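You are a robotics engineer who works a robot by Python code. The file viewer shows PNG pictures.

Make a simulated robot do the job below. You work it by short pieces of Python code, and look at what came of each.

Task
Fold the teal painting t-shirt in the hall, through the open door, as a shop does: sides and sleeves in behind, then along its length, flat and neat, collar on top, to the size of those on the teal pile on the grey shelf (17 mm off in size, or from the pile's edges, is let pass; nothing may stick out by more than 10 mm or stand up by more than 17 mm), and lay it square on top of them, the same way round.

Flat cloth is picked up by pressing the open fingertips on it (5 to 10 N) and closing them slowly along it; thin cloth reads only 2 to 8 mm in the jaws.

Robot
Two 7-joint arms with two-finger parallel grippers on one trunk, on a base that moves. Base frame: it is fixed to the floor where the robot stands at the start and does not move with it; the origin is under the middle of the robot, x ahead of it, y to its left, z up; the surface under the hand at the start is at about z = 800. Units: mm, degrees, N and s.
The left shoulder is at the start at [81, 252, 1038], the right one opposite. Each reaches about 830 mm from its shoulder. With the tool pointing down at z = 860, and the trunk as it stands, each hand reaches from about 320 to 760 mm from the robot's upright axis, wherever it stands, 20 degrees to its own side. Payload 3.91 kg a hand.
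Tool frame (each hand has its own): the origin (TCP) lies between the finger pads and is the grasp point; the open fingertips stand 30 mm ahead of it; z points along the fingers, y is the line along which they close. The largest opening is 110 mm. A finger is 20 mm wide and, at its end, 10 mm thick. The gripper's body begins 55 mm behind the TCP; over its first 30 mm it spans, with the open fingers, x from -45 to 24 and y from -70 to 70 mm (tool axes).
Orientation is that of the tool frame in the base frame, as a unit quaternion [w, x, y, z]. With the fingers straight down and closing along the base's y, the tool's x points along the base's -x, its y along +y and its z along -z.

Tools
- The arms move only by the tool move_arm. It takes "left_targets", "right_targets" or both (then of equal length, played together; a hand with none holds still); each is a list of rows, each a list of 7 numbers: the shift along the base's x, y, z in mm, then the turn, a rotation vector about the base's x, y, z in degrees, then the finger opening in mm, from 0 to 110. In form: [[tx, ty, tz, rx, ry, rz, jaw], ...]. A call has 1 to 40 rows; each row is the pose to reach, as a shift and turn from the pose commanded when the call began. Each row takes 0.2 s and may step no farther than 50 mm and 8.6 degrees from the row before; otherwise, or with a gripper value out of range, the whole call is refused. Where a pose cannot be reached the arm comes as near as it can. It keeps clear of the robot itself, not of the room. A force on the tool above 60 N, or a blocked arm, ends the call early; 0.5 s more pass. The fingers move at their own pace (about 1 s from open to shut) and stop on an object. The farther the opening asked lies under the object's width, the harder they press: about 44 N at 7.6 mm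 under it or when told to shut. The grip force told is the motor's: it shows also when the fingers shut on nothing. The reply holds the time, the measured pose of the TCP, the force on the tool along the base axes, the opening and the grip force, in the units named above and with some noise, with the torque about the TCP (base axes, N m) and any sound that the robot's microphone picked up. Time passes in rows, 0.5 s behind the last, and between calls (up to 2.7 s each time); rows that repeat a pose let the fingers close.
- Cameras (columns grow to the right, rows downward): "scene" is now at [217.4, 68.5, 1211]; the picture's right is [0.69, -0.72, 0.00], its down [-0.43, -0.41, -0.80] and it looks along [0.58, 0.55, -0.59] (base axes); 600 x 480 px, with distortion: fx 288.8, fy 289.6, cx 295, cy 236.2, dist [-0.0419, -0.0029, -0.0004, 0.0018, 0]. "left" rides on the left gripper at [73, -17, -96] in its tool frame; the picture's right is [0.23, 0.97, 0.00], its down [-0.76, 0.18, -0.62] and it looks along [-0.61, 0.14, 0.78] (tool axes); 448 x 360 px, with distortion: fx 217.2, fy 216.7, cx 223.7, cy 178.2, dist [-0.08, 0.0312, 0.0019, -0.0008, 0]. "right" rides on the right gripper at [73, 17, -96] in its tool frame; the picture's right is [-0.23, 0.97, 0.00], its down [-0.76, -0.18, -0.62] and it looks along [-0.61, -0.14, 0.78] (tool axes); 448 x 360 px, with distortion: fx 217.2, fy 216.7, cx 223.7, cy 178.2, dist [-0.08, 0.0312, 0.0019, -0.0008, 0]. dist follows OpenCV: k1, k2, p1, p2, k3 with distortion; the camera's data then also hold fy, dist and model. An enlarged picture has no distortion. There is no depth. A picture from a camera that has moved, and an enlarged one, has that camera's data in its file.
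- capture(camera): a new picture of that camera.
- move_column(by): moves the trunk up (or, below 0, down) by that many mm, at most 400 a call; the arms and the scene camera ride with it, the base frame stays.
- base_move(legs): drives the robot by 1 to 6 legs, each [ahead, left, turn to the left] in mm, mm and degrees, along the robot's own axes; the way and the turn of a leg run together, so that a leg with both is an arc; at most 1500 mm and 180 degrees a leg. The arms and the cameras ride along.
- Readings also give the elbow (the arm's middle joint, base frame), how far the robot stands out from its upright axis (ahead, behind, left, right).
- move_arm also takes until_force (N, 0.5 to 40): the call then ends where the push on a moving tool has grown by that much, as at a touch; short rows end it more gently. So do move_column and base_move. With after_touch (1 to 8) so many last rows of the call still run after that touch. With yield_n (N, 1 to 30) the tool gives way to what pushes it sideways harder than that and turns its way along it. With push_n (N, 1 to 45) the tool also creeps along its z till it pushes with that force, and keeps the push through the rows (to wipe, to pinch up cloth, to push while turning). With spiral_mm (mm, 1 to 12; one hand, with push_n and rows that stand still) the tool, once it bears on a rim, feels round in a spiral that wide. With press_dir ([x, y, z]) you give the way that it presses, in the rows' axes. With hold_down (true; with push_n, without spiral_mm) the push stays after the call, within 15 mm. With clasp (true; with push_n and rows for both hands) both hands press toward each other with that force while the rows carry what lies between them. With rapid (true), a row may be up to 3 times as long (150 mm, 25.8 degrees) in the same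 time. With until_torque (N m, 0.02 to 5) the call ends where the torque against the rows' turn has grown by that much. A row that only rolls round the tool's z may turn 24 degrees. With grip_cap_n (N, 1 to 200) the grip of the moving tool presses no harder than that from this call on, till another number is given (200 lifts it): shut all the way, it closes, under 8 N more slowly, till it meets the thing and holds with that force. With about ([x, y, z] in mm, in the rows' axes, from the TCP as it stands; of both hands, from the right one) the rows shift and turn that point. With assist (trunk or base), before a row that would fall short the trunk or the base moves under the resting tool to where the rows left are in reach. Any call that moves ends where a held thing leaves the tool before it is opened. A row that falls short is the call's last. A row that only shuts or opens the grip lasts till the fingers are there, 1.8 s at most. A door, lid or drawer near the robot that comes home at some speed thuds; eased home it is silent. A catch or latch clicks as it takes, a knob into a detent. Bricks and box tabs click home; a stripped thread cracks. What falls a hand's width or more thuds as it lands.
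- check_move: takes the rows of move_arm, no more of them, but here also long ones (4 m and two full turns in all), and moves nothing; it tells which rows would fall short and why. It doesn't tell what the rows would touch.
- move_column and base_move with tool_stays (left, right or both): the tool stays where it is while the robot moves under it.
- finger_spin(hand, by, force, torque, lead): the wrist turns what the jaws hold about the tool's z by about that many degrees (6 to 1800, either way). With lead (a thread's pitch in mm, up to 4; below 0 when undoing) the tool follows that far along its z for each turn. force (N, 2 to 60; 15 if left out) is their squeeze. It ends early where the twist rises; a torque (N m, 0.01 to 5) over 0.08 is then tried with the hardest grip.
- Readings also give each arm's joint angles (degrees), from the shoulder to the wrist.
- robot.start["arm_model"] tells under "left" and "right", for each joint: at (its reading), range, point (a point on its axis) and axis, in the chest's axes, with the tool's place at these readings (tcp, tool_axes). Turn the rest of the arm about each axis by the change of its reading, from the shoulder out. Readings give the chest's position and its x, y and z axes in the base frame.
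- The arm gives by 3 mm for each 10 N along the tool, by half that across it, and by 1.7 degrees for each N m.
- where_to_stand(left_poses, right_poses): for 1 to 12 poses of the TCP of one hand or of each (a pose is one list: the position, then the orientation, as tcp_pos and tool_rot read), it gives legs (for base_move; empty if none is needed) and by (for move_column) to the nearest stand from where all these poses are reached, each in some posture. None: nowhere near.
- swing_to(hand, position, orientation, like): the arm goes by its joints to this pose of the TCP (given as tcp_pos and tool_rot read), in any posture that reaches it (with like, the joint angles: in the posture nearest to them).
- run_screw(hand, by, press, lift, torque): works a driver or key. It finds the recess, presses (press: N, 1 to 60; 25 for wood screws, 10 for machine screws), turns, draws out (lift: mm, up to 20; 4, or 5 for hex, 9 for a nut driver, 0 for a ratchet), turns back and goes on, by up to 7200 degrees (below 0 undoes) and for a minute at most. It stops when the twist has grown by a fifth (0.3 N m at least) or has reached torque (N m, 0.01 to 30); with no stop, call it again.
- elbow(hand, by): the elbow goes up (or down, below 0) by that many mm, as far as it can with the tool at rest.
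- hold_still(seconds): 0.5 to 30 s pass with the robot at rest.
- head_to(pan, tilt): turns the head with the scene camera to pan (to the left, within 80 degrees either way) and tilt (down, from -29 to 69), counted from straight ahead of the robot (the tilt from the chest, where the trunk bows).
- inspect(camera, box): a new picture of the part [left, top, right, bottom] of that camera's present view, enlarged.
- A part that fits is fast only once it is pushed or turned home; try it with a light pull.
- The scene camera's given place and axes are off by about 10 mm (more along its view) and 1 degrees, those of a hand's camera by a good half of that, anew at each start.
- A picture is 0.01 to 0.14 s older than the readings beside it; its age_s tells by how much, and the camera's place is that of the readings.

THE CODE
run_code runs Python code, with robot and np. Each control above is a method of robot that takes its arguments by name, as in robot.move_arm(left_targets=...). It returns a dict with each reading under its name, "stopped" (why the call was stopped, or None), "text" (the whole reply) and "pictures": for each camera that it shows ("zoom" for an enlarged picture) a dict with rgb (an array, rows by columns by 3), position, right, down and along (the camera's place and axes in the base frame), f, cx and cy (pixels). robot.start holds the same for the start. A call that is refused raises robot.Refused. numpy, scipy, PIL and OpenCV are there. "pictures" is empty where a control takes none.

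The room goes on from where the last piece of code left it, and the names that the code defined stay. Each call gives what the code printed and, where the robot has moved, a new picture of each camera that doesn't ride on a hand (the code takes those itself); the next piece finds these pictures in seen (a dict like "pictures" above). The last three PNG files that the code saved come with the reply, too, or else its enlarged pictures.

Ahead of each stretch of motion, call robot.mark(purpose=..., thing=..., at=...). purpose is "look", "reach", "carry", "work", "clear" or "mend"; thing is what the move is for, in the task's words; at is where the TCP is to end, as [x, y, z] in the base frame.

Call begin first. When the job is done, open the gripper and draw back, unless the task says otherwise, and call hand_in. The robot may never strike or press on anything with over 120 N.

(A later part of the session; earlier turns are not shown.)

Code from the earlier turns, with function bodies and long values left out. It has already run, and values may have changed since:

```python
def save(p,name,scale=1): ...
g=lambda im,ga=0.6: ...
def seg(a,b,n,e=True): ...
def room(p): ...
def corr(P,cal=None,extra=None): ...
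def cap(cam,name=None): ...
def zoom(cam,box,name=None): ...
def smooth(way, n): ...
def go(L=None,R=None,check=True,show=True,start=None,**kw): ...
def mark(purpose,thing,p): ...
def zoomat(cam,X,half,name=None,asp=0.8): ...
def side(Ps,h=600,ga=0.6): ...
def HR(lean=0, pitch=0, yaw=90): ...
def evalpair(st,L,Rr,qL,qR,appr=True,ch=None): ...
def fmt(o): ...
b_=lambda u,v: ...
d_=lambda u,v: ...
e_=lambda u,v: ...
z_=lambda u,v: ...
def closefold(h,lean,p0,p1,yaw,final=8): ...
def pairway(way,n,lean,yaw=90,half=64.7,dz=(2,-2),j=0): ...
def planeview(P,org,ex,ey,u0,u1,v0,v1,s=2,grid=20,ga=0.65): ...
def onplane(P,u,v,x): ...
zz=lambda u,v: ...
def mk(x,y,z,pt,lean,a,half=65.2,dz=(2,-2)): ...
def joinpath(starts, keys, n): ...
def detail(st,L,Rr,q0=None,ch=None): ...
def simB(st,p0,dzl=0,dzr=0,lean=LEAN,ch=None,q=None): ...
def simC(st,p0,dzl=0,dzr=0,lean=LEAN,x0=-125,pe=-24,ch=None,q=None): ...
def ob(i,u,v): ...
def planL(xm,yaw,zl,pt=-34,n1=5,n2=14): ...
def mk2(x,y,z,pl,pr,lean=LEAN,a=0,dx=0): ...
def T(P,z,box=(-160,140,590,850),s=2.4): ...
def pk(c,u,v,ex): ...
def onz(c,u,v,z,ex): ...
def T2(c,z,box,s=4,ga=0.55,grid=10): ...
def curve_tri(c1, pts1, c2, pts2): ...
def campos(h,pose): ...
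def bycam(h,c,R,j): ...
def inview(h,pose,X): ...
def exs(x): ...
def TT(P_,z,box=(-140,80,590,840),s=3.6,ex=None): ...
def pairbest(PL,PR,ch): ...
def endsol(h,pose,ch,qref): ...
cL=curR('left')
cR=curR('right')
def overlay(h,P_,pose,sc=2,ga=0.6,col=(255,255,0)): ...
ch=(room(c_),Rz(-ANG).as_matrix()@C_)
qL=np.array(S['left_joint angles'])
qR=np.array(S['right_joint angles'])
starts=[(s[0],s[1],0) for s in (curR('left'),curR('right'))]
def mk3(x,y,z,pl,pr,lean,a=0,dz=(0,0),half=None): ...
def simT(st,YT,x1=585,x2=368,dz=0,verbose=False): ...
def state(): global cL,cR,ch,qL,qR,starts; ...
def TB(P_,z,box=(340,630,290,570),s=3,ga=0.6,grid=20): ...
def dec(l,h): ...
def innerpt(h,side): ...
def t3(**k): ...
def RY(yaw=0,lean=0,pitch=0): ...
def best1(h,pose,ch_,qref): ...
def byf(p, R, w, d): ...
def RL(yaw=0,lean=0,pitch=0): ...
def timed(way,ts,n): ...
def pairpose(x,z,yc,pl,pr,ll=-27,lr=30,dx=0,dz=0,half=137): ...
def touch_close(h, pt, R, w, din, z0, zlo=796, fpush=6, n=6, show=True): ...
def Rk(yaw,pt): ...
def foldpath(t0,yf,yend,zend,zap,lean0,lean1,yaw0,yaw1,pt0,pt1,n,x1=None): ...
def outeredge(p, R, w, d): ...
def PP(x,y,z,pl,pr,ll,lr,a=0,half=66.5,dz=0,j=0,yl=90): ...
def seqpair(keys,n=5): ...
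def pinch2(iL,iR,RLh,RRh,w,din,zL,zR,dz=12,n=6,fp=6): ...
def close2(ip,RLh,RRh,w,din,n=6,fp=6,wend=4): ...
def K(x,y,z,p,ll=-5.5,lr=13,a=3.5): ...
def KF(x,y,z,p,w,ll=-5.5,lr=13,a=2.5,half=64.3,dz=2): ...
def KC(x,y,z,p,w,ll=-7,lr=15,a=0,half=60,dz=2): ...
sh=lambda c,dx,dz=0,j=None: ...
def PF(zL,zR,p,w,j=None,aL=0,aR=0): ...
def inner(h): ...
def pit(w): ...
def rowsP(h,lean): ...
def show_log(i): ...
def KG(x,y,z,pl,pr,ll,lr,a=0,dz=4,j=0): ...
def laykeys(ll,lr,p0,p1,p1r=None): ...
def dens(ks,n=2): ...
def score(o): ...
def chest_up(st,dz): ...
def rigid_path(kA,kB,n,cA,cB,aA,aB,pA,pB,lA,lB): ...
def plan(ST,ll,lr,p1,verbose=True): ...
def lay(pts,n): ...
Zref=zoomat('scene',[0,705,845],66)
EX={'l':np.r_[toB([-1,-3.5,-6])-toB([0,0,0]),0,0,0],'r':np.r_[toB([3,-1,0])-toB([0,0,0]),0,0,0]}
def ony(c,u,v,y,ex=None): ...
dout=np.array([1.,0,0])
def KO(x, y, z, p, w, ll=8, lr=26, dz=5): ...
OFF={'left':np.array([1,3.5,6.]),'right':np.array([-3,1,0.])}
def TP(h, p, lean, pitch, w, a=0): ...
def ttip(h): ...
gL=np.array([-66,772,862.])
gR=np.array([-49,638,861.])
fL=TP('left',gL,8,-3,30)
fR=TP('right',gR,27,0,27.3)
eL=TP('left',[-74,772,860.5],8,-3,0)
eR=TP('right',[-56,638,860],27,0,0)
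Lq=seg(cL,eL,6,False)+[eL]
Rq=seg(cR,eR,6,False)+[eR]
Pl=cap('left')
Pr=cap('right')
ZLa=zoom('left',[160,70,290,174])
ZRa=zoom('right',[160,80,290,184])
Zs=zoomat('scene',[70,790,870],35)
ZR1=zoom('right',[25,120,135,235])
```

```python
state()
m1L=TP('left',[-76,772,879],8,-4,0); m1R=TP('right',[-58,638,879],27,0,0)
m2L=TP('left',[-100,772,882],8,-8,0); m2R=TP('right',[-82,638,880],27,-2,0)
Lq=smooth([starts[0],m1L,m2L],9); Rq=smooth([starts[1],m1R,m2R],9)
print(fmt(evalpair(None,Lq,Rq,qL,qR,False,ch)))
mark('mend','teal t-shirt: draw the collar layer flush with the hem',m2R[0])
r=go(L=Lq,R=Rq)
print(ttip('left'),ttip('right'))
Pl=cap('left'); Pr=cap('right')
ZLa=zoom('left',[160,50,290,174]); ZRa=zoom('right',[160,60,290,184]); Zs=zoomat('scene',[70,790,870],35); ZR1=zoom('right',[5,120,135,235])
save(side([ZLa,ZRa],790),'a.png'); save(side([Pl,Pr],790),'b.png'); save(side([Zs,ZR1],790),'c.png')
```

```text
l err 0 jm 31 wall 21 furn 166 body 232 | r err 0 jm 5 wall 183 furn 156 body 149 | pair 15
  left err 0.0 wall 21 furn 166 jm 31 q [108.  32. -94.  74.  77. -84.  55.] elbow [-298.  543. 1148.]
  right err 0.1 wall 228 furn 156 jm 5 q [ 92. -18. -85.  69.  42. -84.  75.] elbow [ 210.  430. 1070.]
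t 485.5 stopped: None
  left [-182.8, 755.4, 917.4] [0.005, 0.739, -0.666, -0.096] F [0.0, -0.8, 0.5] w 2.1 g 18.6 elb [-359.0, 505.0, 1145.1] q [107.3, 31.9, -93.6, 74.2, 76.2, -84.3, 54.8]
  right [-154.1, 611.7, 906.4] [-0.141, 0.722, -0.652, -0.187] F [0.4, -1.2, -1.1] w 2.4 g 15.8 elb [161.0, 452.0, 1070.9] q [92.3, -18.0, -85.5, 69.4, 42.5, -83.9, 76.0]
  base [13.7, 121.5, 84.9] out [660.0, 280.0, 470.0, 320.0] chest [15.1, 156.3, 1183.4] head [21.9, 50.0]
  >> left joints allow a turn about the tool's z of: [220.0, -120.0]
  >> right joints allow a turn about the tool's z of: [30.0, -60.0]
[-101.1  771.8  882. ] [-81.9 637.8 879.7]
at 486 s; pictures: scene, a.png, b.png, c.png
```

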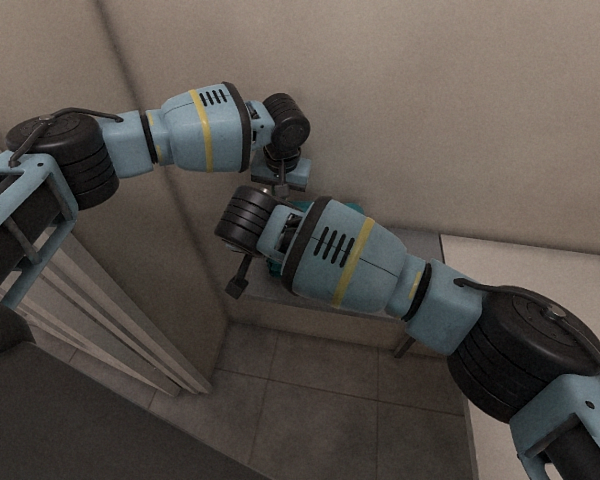

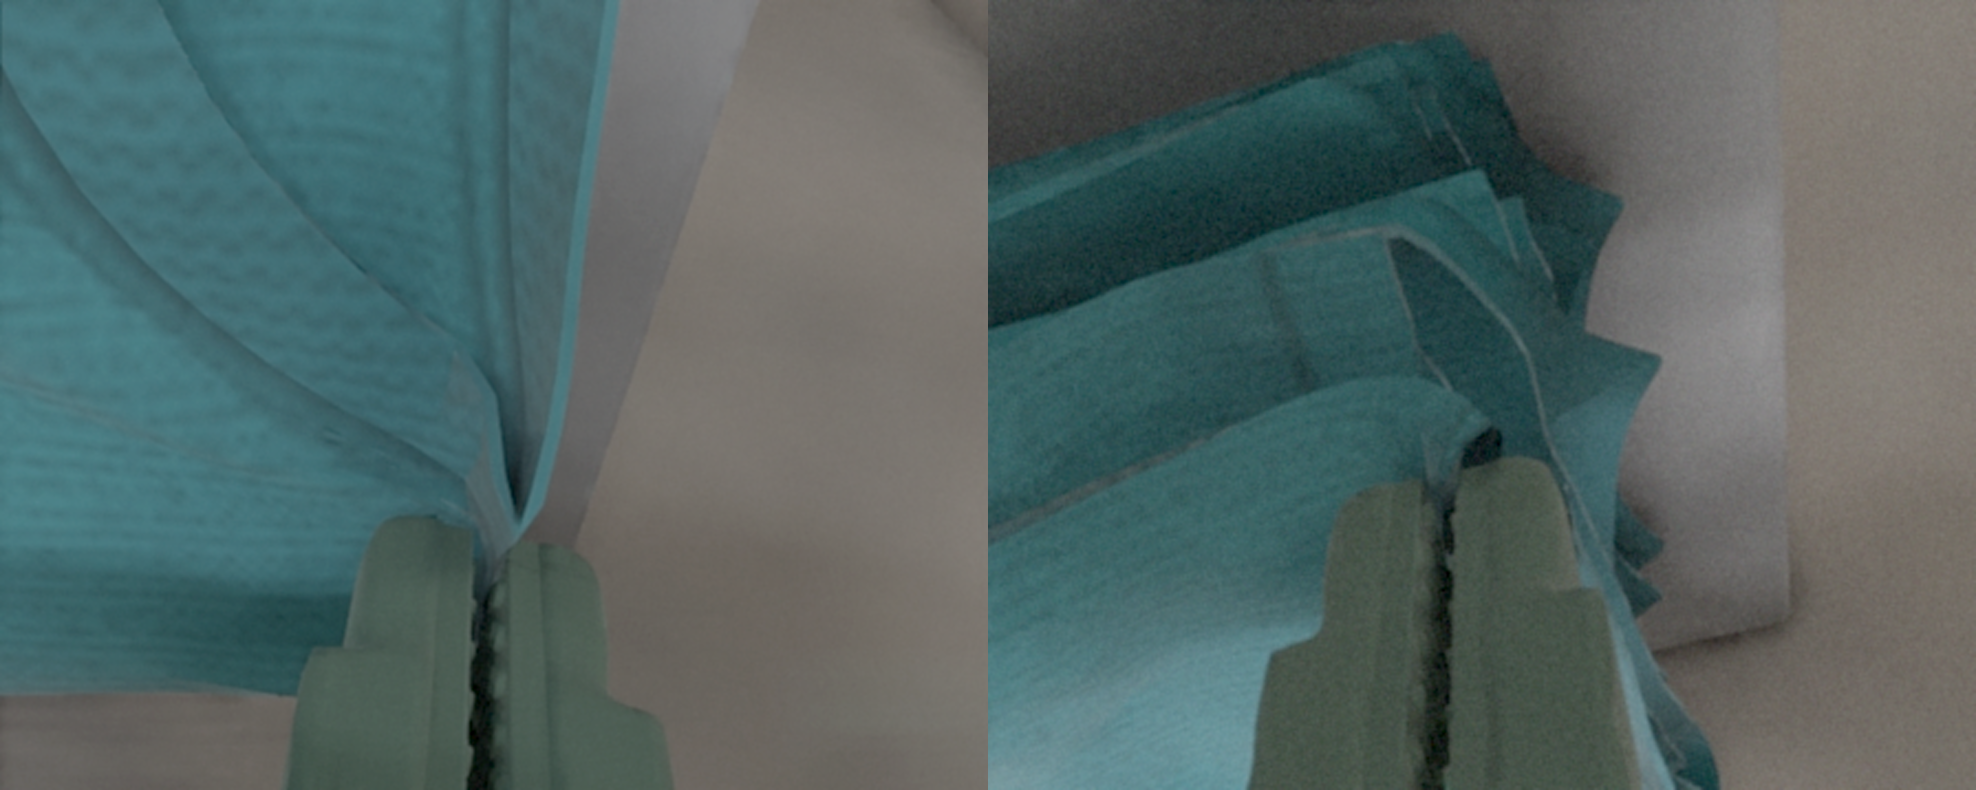

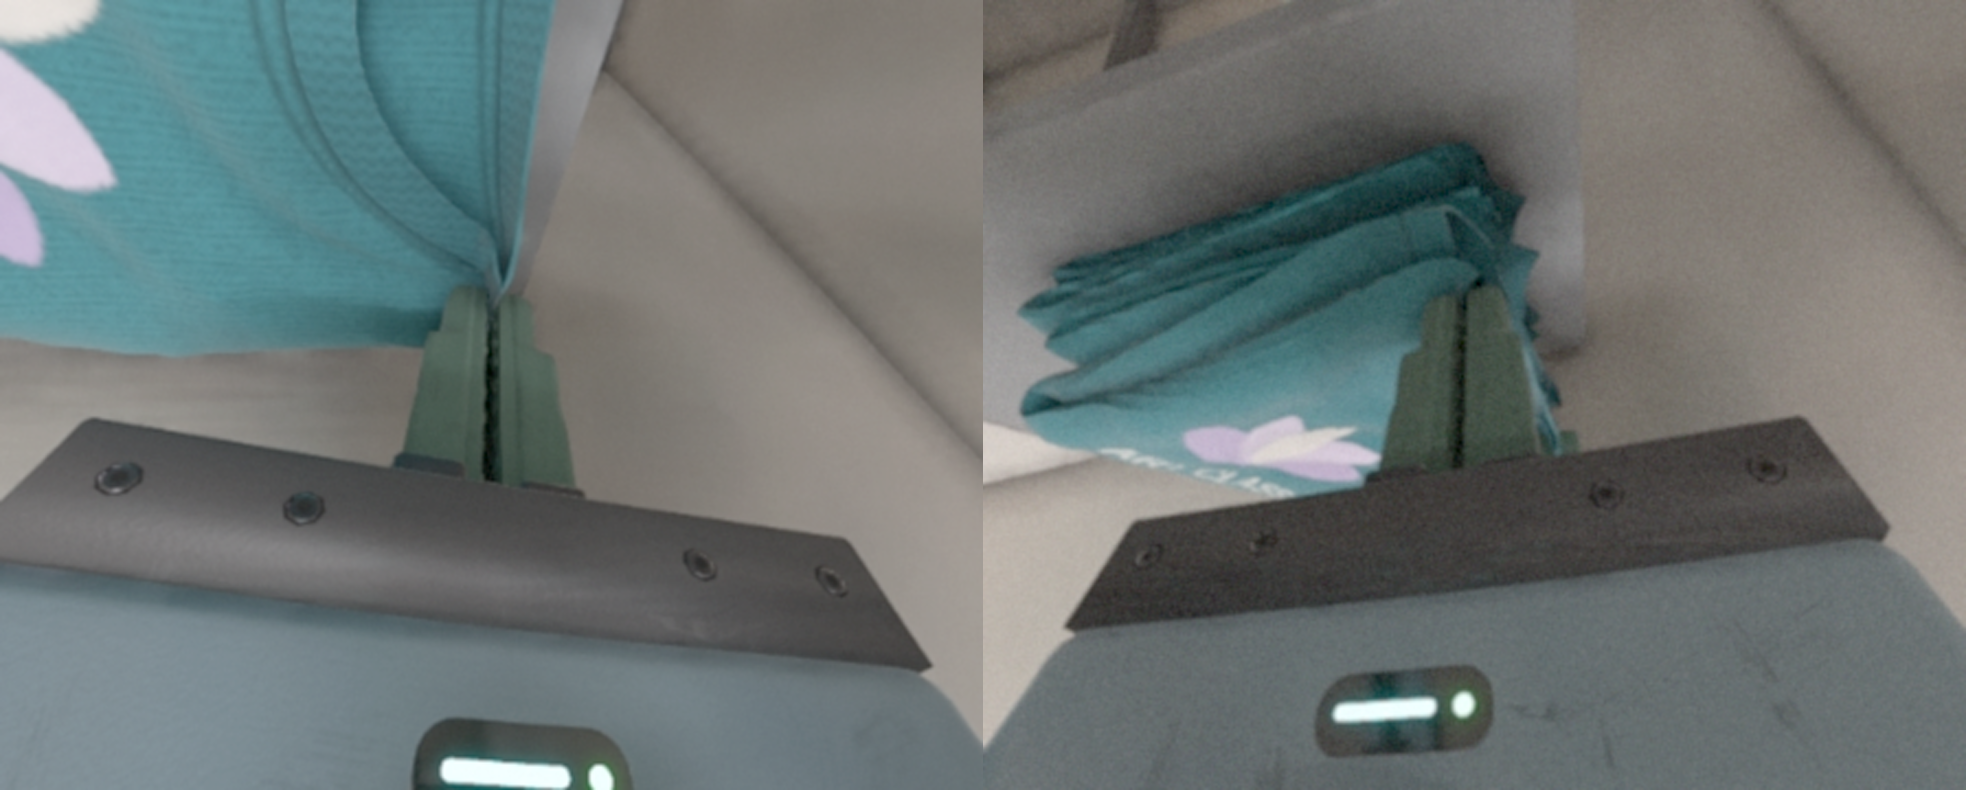

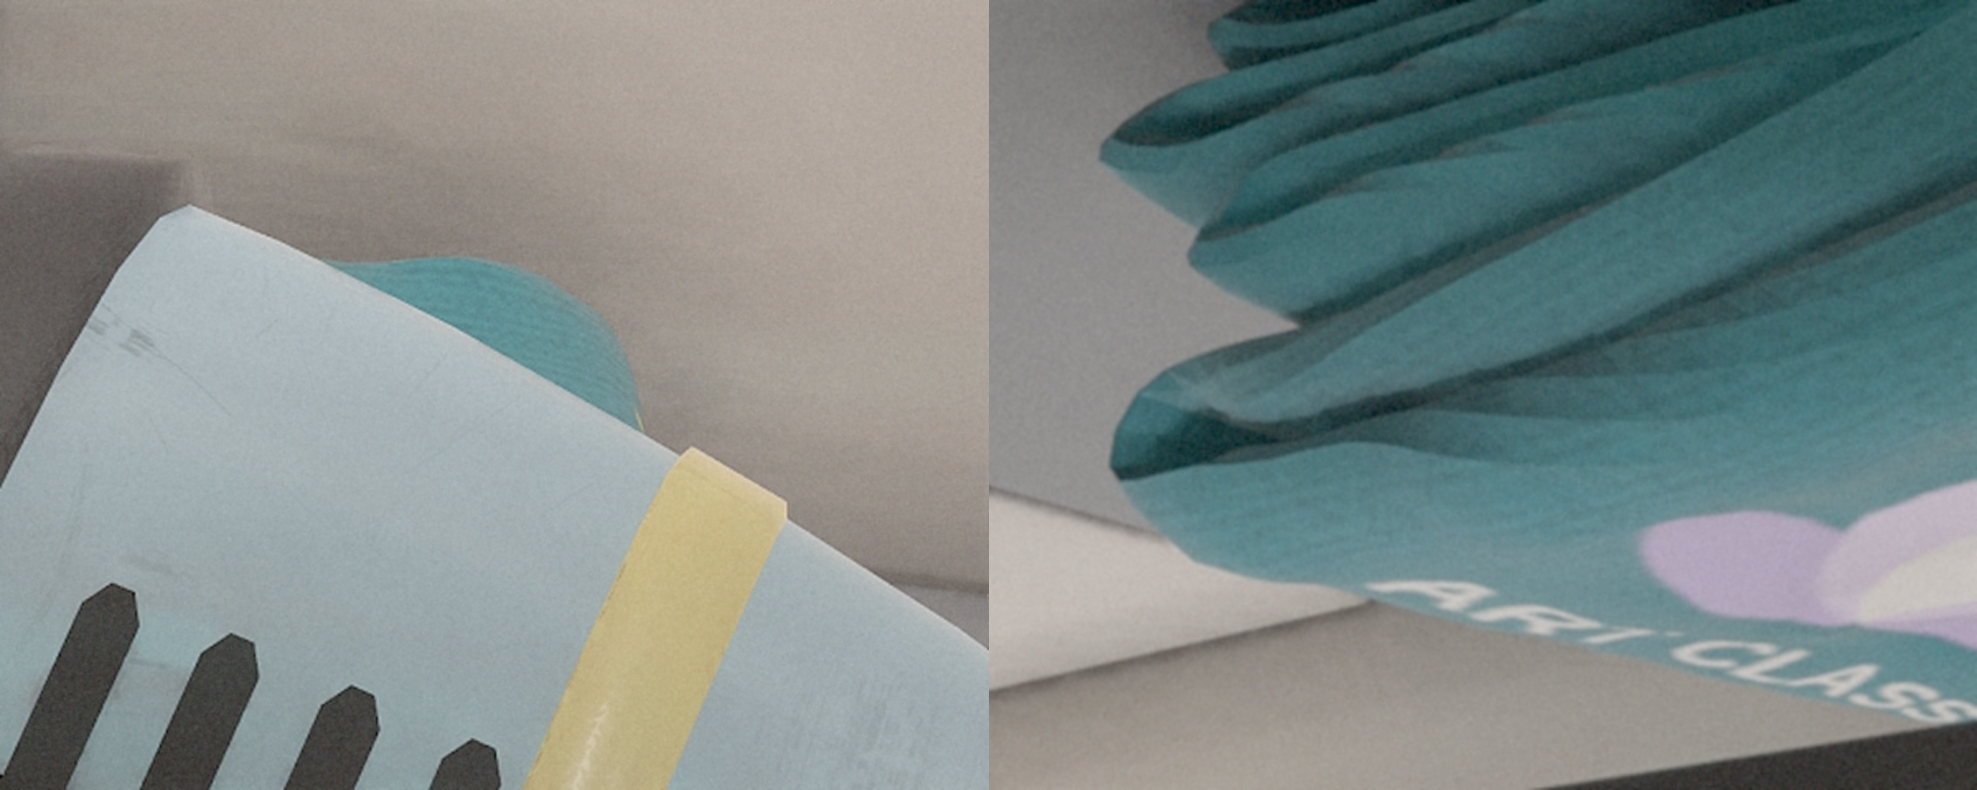

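```python
state()
def TO(h,p,lean,pitch,w):  # by the inner bottom edge of the +x finger, measured coordinates
    return byf(np.array(p,float)+OFF[h],HR(lean,pitch),w,dout)
aL=TP('left',[-100,772,865],8,-8,0); aR=TP('right',[-82,638,863],27,-2,0)
bL=TO('left',[-99,772,865],8,-9,16); bR=TO('right',[-81,638,863],27,-3,16)
cL_=TO('left',[-108,771,864],8,-11,16); cR_=TO('right',[-91,638,862],27,-6,16)
dL=TO('left',[-108,771,848],8,-11,16); dR=TO('right',[-91,638,846],27,-6,16)
eL=TO('left',[-104,769,905],8,-11,16); eR=TO('right',[-86,636,903],27,-6,16)
Lq=seg(starts[0],aL,3)+seg(aL,bL,2,False)+seg(bL,cL_,2,False)+seg(cL_,dL,3)+seg(dL,eL,4)
Rq=seg(starts[1],aR,3)+seg(aR,bR,2,False)+seg(bR,cR_,2,False)+seg(cR_,dR,3)+seg(dR,eR,4)
print(fmt(evalpair(None,Lq,Rq,qL,qR,False,ch)))
mark('clear','teal t-shirt: its shoulder edges',eR[0])
r=go(L=Lq,R=Rq)
print(ttip('left'),ttip('right'))
Pl=cap('left'); Pr=cap('right')
ZLa=zoom('left',[140,20,290,154]); ZRa=zoom('right',[140,50,290,184])
save(side([ZLa,ZRa],790),'a.png'); save(side([Pl,Pr],790),'b.png')
```

```text
l err 0 jm 27 wall 20 furn 147 body 235 | r err 0 jm 4 wall 183 furn 139 body 147 | pair 15
  left err 0.3 wall 20 furn 147 jm 27 q [110.  33. -94.  76.  76. -88.  55.] elbow [-303.  542. 1159.]
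  right err 0.1 wall 228 furn 139 jm 4 q [ 93. -18. -83.  71.  43. -84.  77.] elbow [ 214.  433. 1077.]
right hand would fall short: row 5, 6, 7, 8, 9, 10, 11 (row 5: the arm would meet the robot's body; short by 4.0 mm and 1.0 degrees; another posture of the arm reaches the last pose; with assist the robot looks for a place from which the rows are in reach)
Traceback (most recent call last):
  File "code291", line 13, in <module>
    r=go(L=Lq,R=Rq)
  File "code36", line 18, in go
    if 'every row' not in t or not ok: print(t); raise RuntimeError('not clear')
                                                 ^^^^^^^^^^^^^^^^^^^^^^^^^^^^^^^
RuntimeError: not clear
at 486 s; pictures: scene
```

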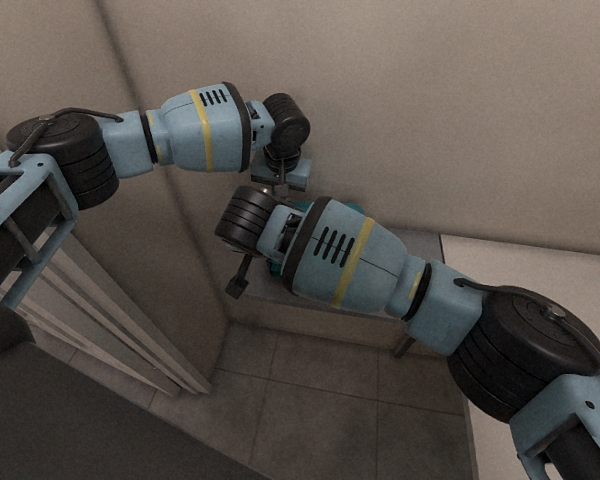

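```python
state()
aR=TP('right',[-82,638,863],27,-5,0); bR=TO('right',[-81,638,863],27,-9,16); cR_=TO('right',[-91,638,862],27,-14,16); dR=TO('right',[-91,638,846],27,-14,16); eR=TO('right',[-84,636,903],27,-13,16)
Rq=seg(starts[1],aR,3)+seg(aR,bR,2,False)+seg(bR,cR_,2,False)+seg(cR_,dR,3)+seg(dR,eR,4)
print(fmt(evalpair(None,Lq,Rq,qL,qR,False,ch)))
r=go(L=Lq,R=Rq)
print(ttip('left'),ttip('right'))
Pl=cap('left'); Pr=cap('right')
ZLa=zoom('left',[140,20,290,154]); ZRa=zoom('right',[140,50,290,184])
save(side([ZLa,ZRa],790),'a.png'); save(side([Pl,Pr],790),'b.png')
```

```text
l err 0 jm 27 wall 20 furn 147 body 235 | r err 0 jm 5 wall 183 furn 136 body 150 | pair 14
  left err 0.3 wall 20 furn 147 jm 27 q [110.  33. -94.  76.  76. -88.  55.] elbow [-303.  542. 1159.]
  right err 0.2 wall 228 furn 136 jm 5 q [ 91. -13. -81.  77.  43. -80.  79.] elbow [ 239.  434. 1064.]
t 488.8 stopped: None
  left [-191.8, 751.7, 941.2] [0.023, 0.736, -0.666, -0.117] F [0.3, -0.5, 0.5] w 15.7 g 0.1 elb [-362.1, 505.0, 1163.1] q [111.0, 32.5, -95.8, 76.2, 77.1, -87.5, 55.5]
  right [-159.0, 608.6, 931.0] [-0.072, 0.706, -0.661, -0.246] F [0.2, -1.9, -0.9] w 16.4 g 0.0 elb [188.0, 458.1, 1063.1] q [91.1, -13.4, -80.7, 77.1, 42.7, -79.8, 78.5]
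  base [13.7, 121.5, 84.9] out [650.0, 280.0, 480.0, 320.0] chest [14.8, 156.5, 1183.2] head [21.9, 50.0]
  >> left joints allow a turn about the tool's z of: [220.0, -120.0]
  >> right joints allow a turn about the tool's z of: [80.0, -190.0]
[-112.1  769.4  906.1] [-92.1 635.3 904.9]
at 489 s; pictures: scene, a.png, b.png
```

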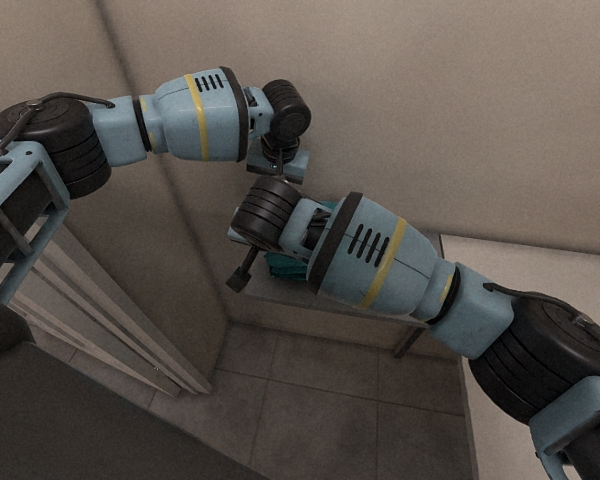

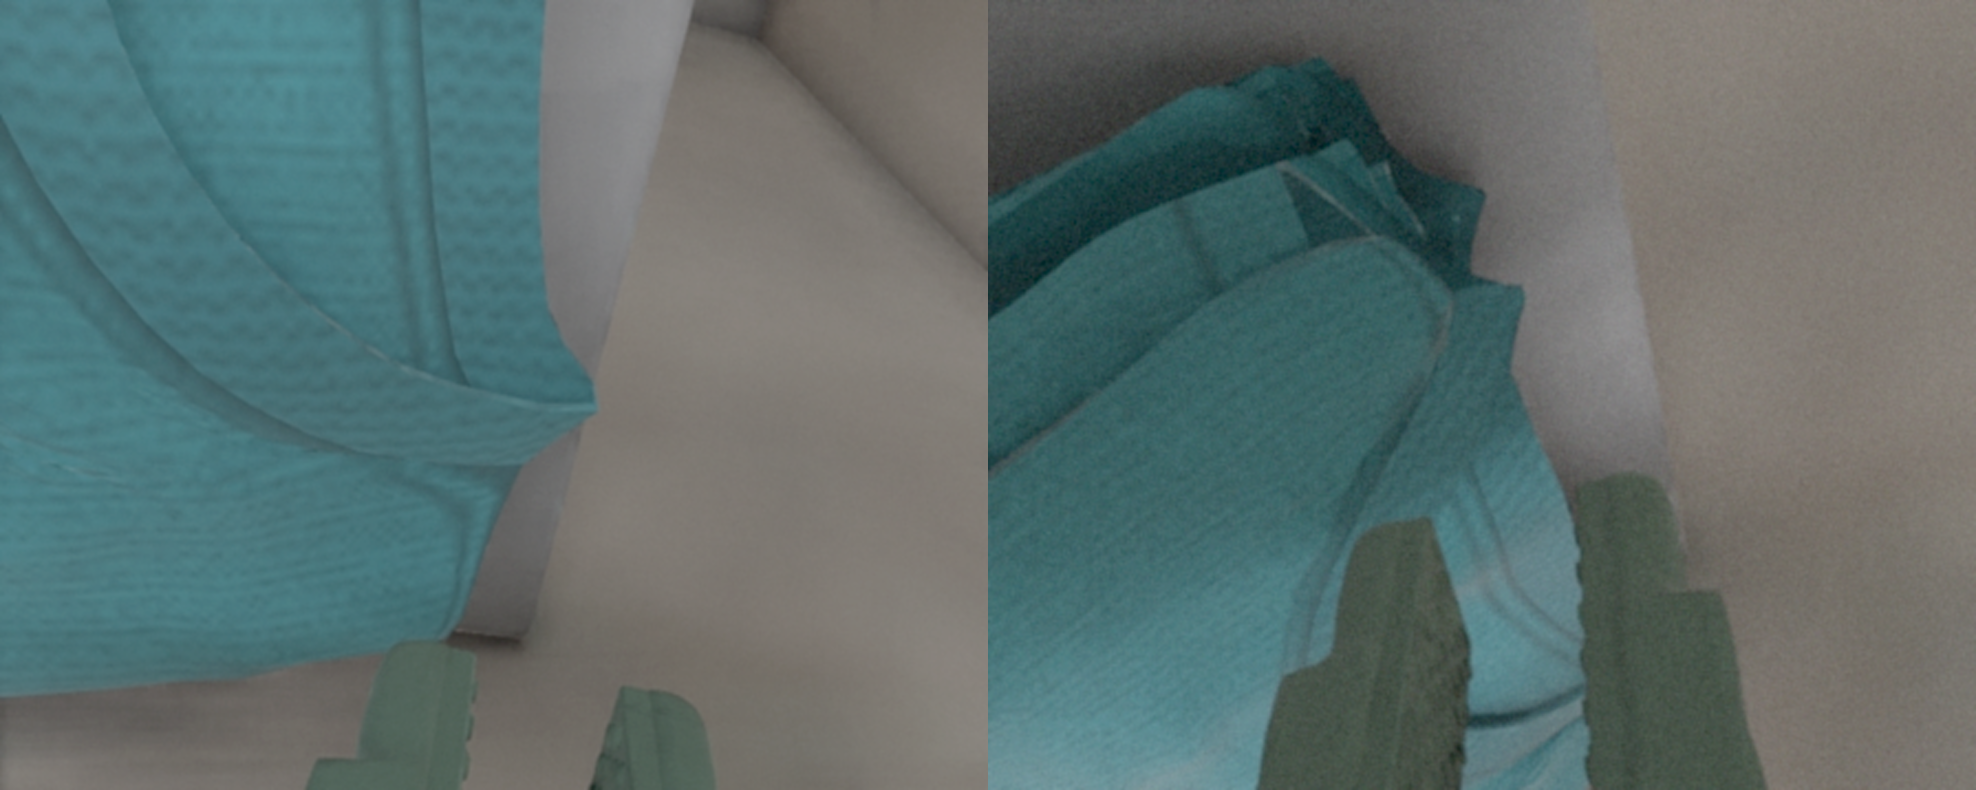

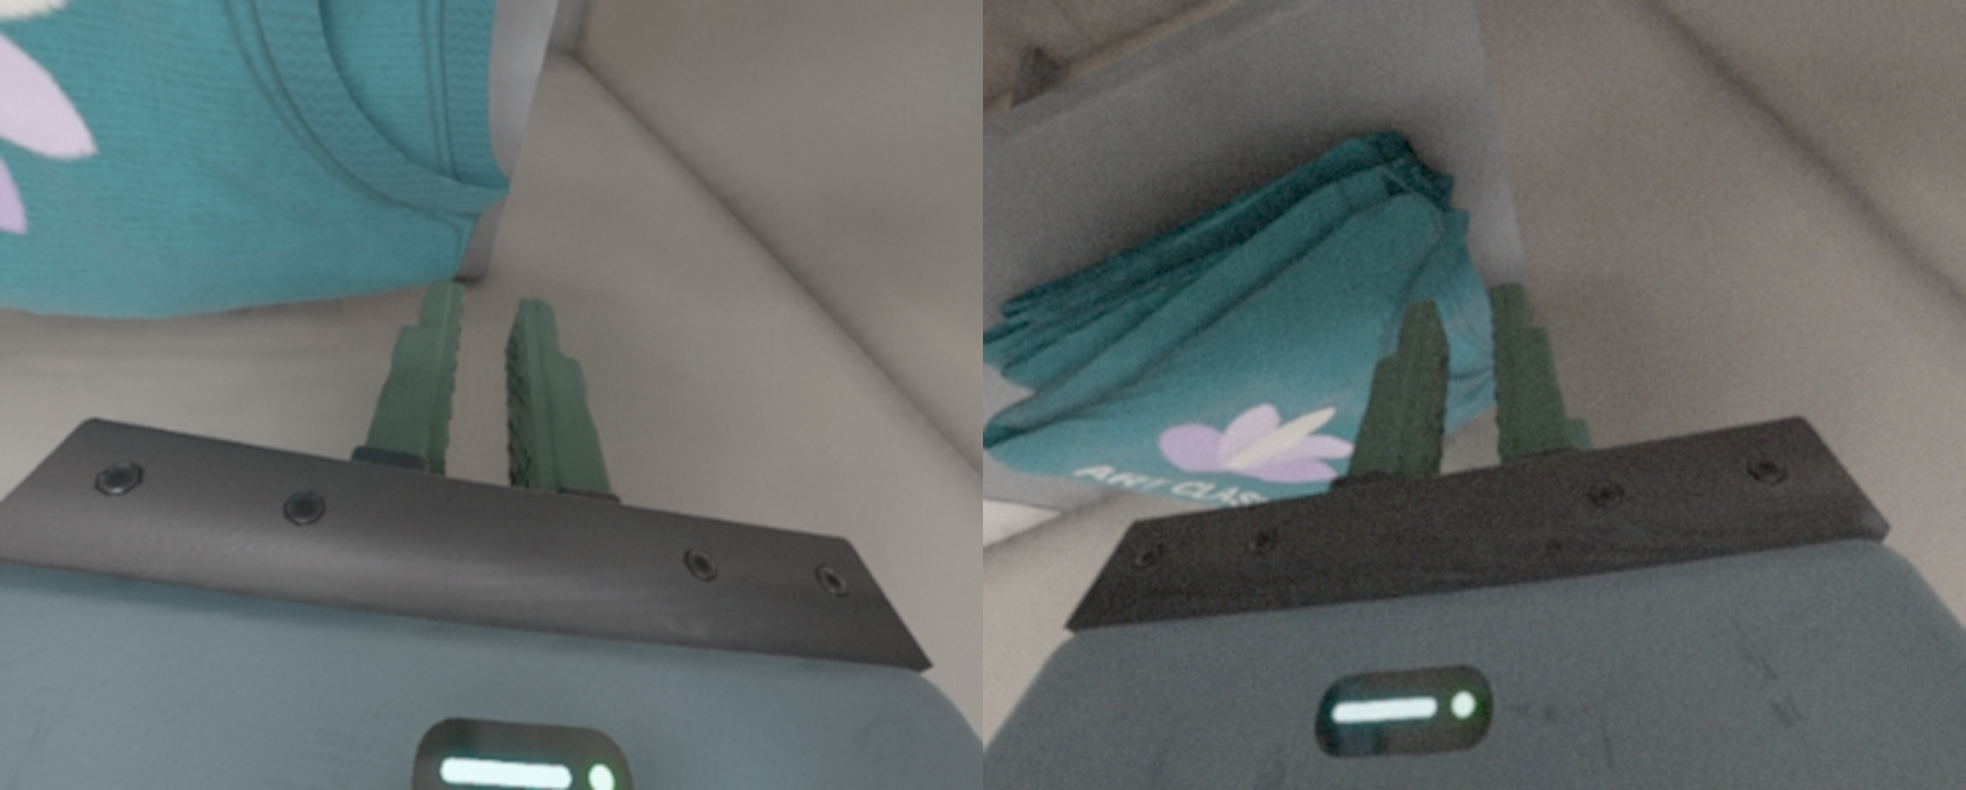

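```python
state()
mL=TP('left',[0,768,945],10,-10,30); mR=TP('right',[30,630,940],28,-10,30)
eL=TP('left',[118,772,940],14,-12,44); eR=TP('right',[185,610,930],28,-14,44)
Lq=smooth([cL,mL,eL],12); Rq=smooth([cR,mR,eR],12)
o=evalpair(None,Lq,Rq,qL,qR,False,ch); print(fmt(o))
Pl1,Pr1,ZLa1,ZRa1=Pl,Pr,ZLa,ZRa
mark('reach','teal t-shirt: its fold end',eL[0])
r=go(L=Lq,R=Rq)
print(ttip('left'),ttip('right'))
Pl=cap('left'); Pr=cap('right'); Zs=zoomat('scene',[0,705,860],70)
save(g(Zs['rgb']),'a.png',1200/Zs['rgb'].shape[0]); save(side([Pl,Pr],790),'b.png')
save(np.hstack([TB(Zref,848,box=(-140,140,600,830),s=4),TB(Zs,872,box=(-140,140,600,830),s=4)]),'c.png')
```

```text
l err 0 jm 16 wall 27 furn 208 body 149 | r err 0 jm 12 wall 186 furn 174 body 163 | pair 13
  left err 0.3 wall 27 furn 208 jm 16 q [113.  -7. -95.  38.  76. -89.  56.] elbow [ -75.  527. 1171.]
  right err 0.2 wall 222 furn 174 jm 12 q [ 88.  33. -71. 115.  53. -79.  69.] elbow [ 492.  356. 1061.]
t 491.6 stopped: None
  left [38.0, 777.0, 974.3] [-0.003, 0.728, -0.668, -0.157] F [-0.1, -0.7, 0.3] w 42.7 g 0.1 elb [-134.1, 515.1, 1170.0] q [112.1, -7.5, -94.4, 37.2, 75.1, -88.9, 55.1]
  right [120.9, 614.6, 955.4] [-0.07, 0.698, -0.665, -0.259] F [0.4, -1.8, -1.0] w 42.3 g 0.1 elb [450.0, 409.9, 1064.0] q [88.4, 33.4, -72.0, 115.2, 53.1, -78.1, 69.2]
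  base [13.7, 121.5, 84.9] out [690.0, 280.0, 310.0, 480.0] chest [15.3, 156.3, 1183.6] head [21.9, 50.0]
  >> left joints allow a turn about the tool's z of: [220.0, -120.0]
  >> right joints allow a turn about the tool's z of: [160.0, -290.0]
[118.8 771.3 939.8] [186.2 610.  929.7]
at 492 s; pictures: scene, a.png, b.png, c.png
```

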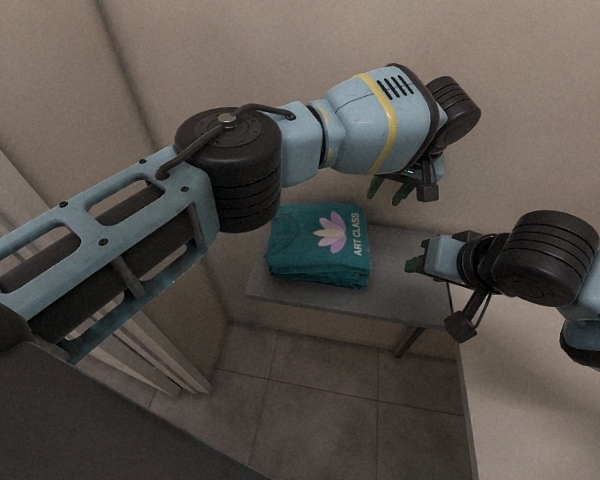

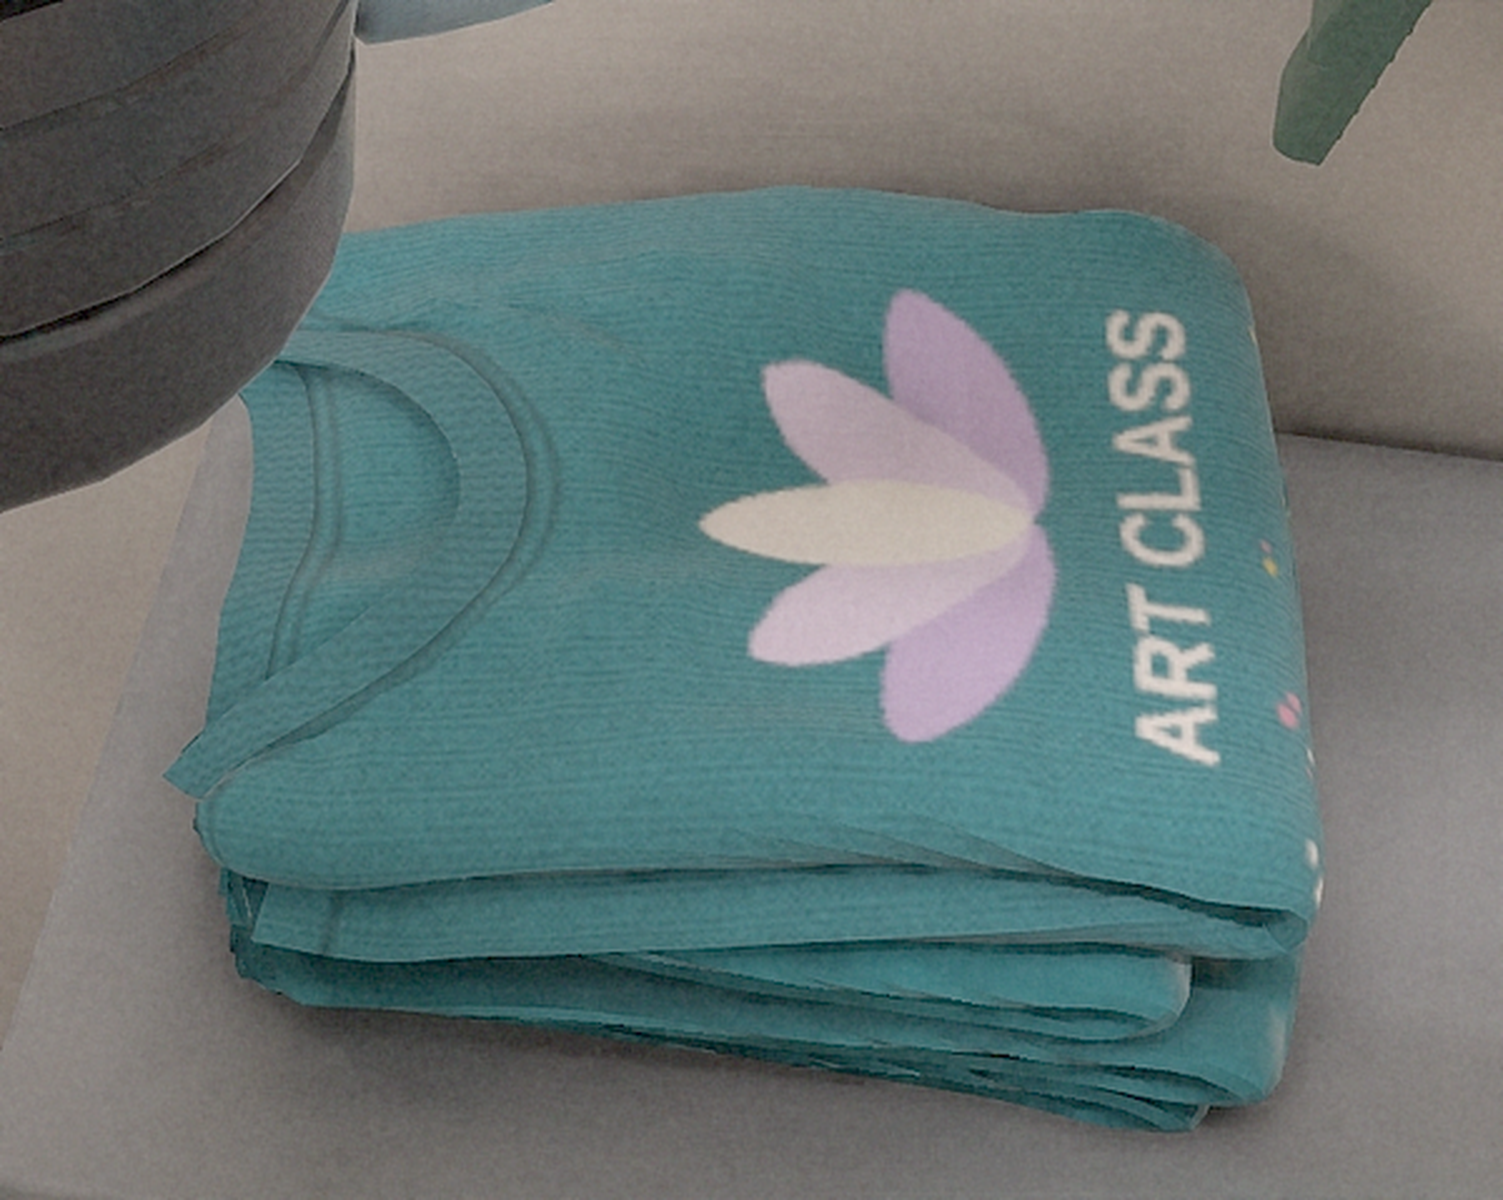

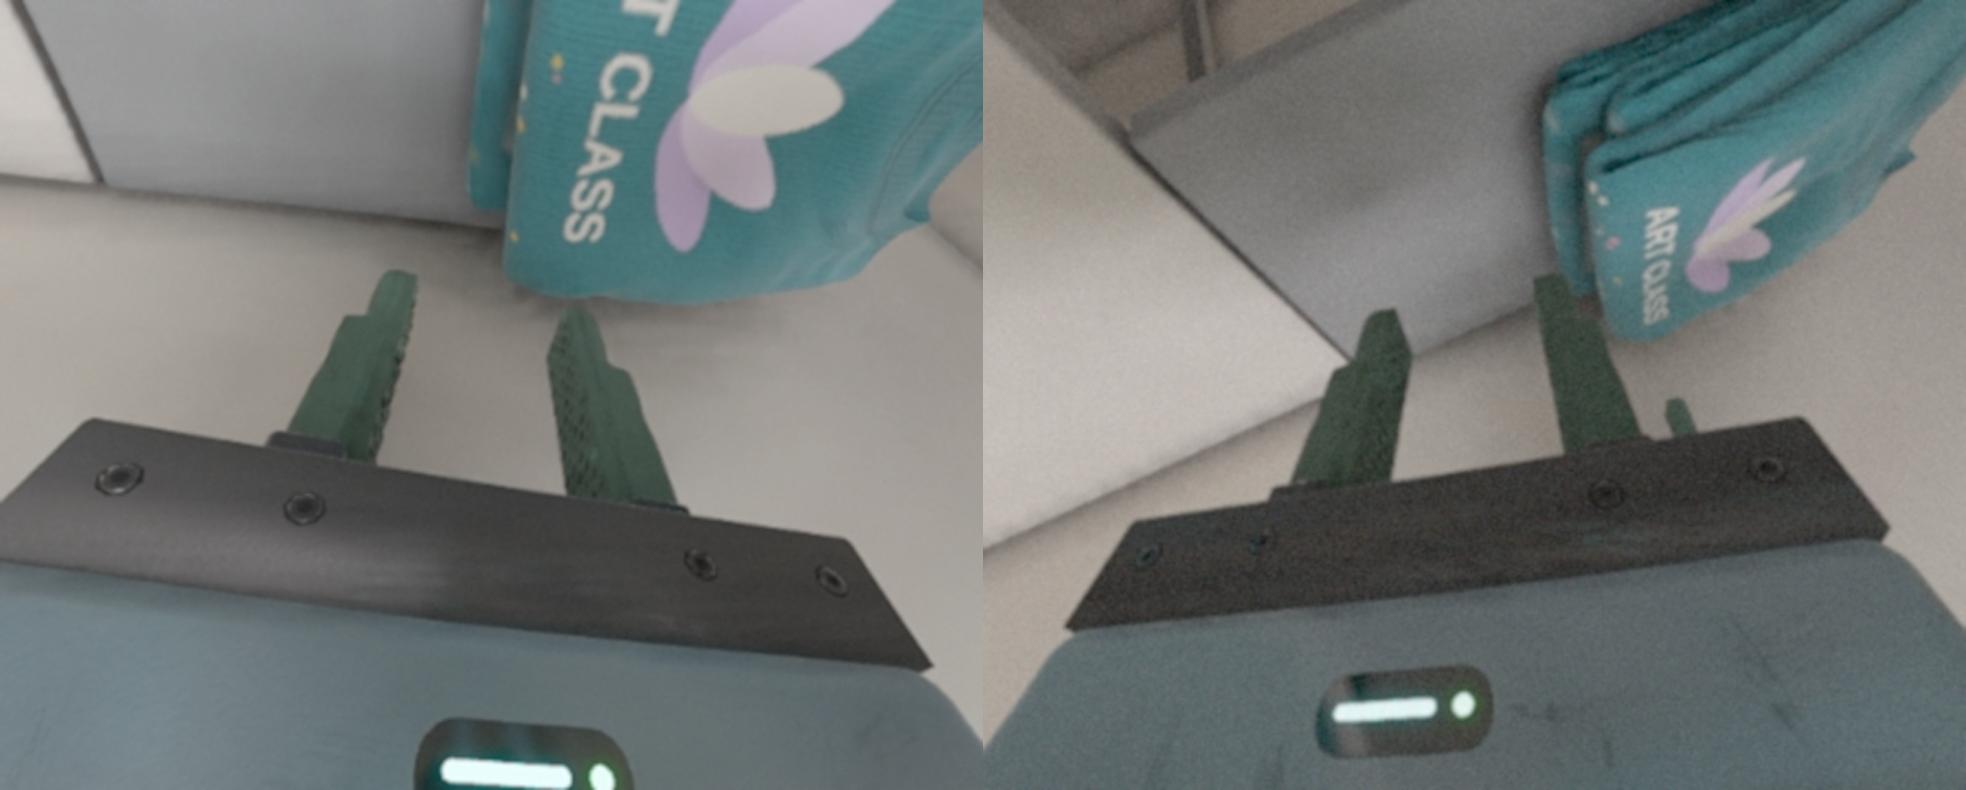

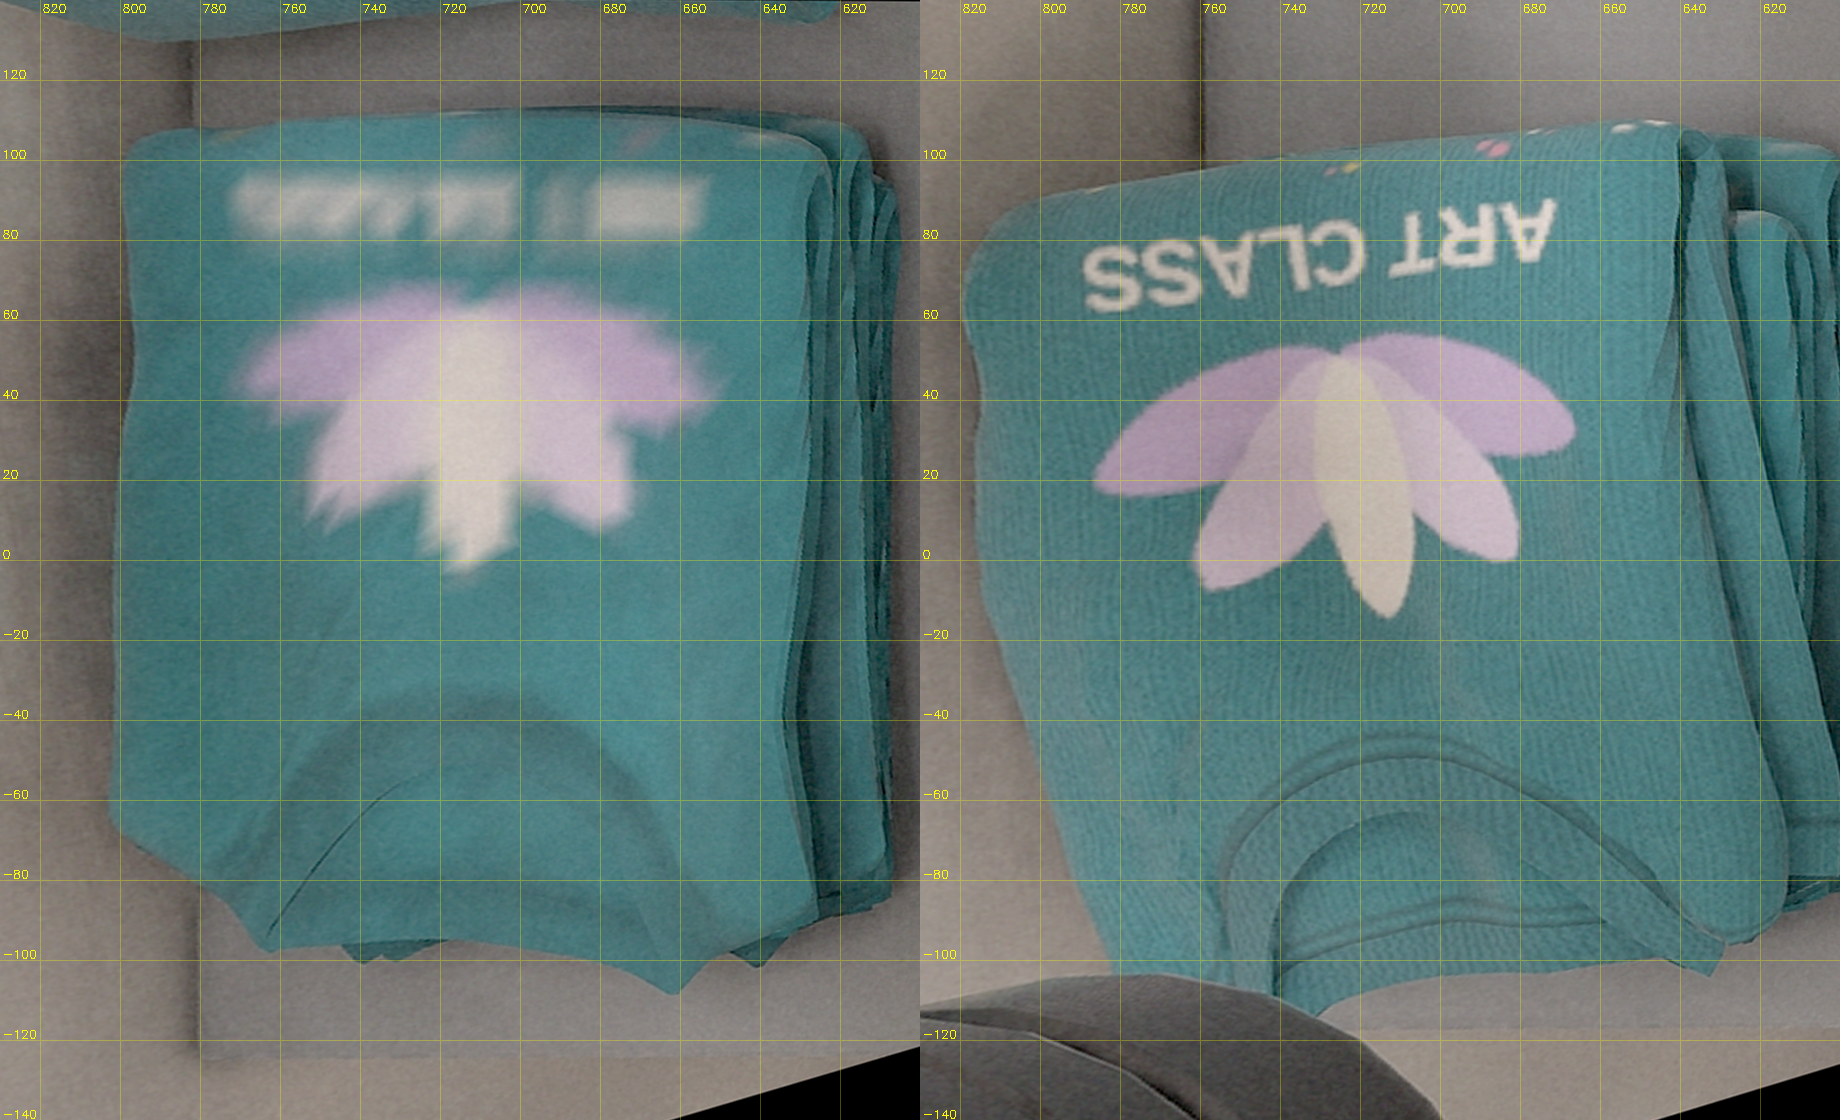

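```python
ZL=zoom('left',[200,0,440,160]); ZR=zoom('right',[240,0,448,170])
save(g(ZL['rgb']),'a.png',1200/ZL['rgb'].shape[0]); save(g(ZR['rgb']),'b.png',1200/ZR['rgb'].shape[0])
PZ={'s':(Zs,1200),'l':(ZLa1,790),'r':(ZRa1,790)}
print('near collar tip',t3(s=(164,776),r=(1523-988,287)))
print('near neck seam',t3(s=(197,797),r=(1452-988,297)))
print('near hem corner',t3(s=(253,942),r=(1276-988,163)))
print('far tip',[np.round(onz('l',597,408,z,EX)) for z in(860,870,880)],'far sh',[np.round(onz('l',452,635,z,EX)) for z in(855,865,875)])
for c in(Pl,Pr): print(np.round(room(corr(c)['position'])))
```

```text
near collar tip (array([-108.7,  645.7,  852.8]), array([0.4, 0.4]))
near neck seam (array([-98.6, 636.4, 859.7]), array([1.3, 1.3]))
near hem corner (array([-83.1, 612.7, 850.9]), array([0.2, 0.2]))
far tip [array([-123.,  750.,  860.]), array([-120.,  746.,  870.]), array([-117.,  742.,  880.])] far sh [array([-111.,  791.,  855.]), array([-109.,  785.,  865.]), array([-107.,  778.,  875.])]
[ 154.  678. 1047.]
[ 185.  484. 1013.]
at 492 s; pictures: a.png, b.png
```

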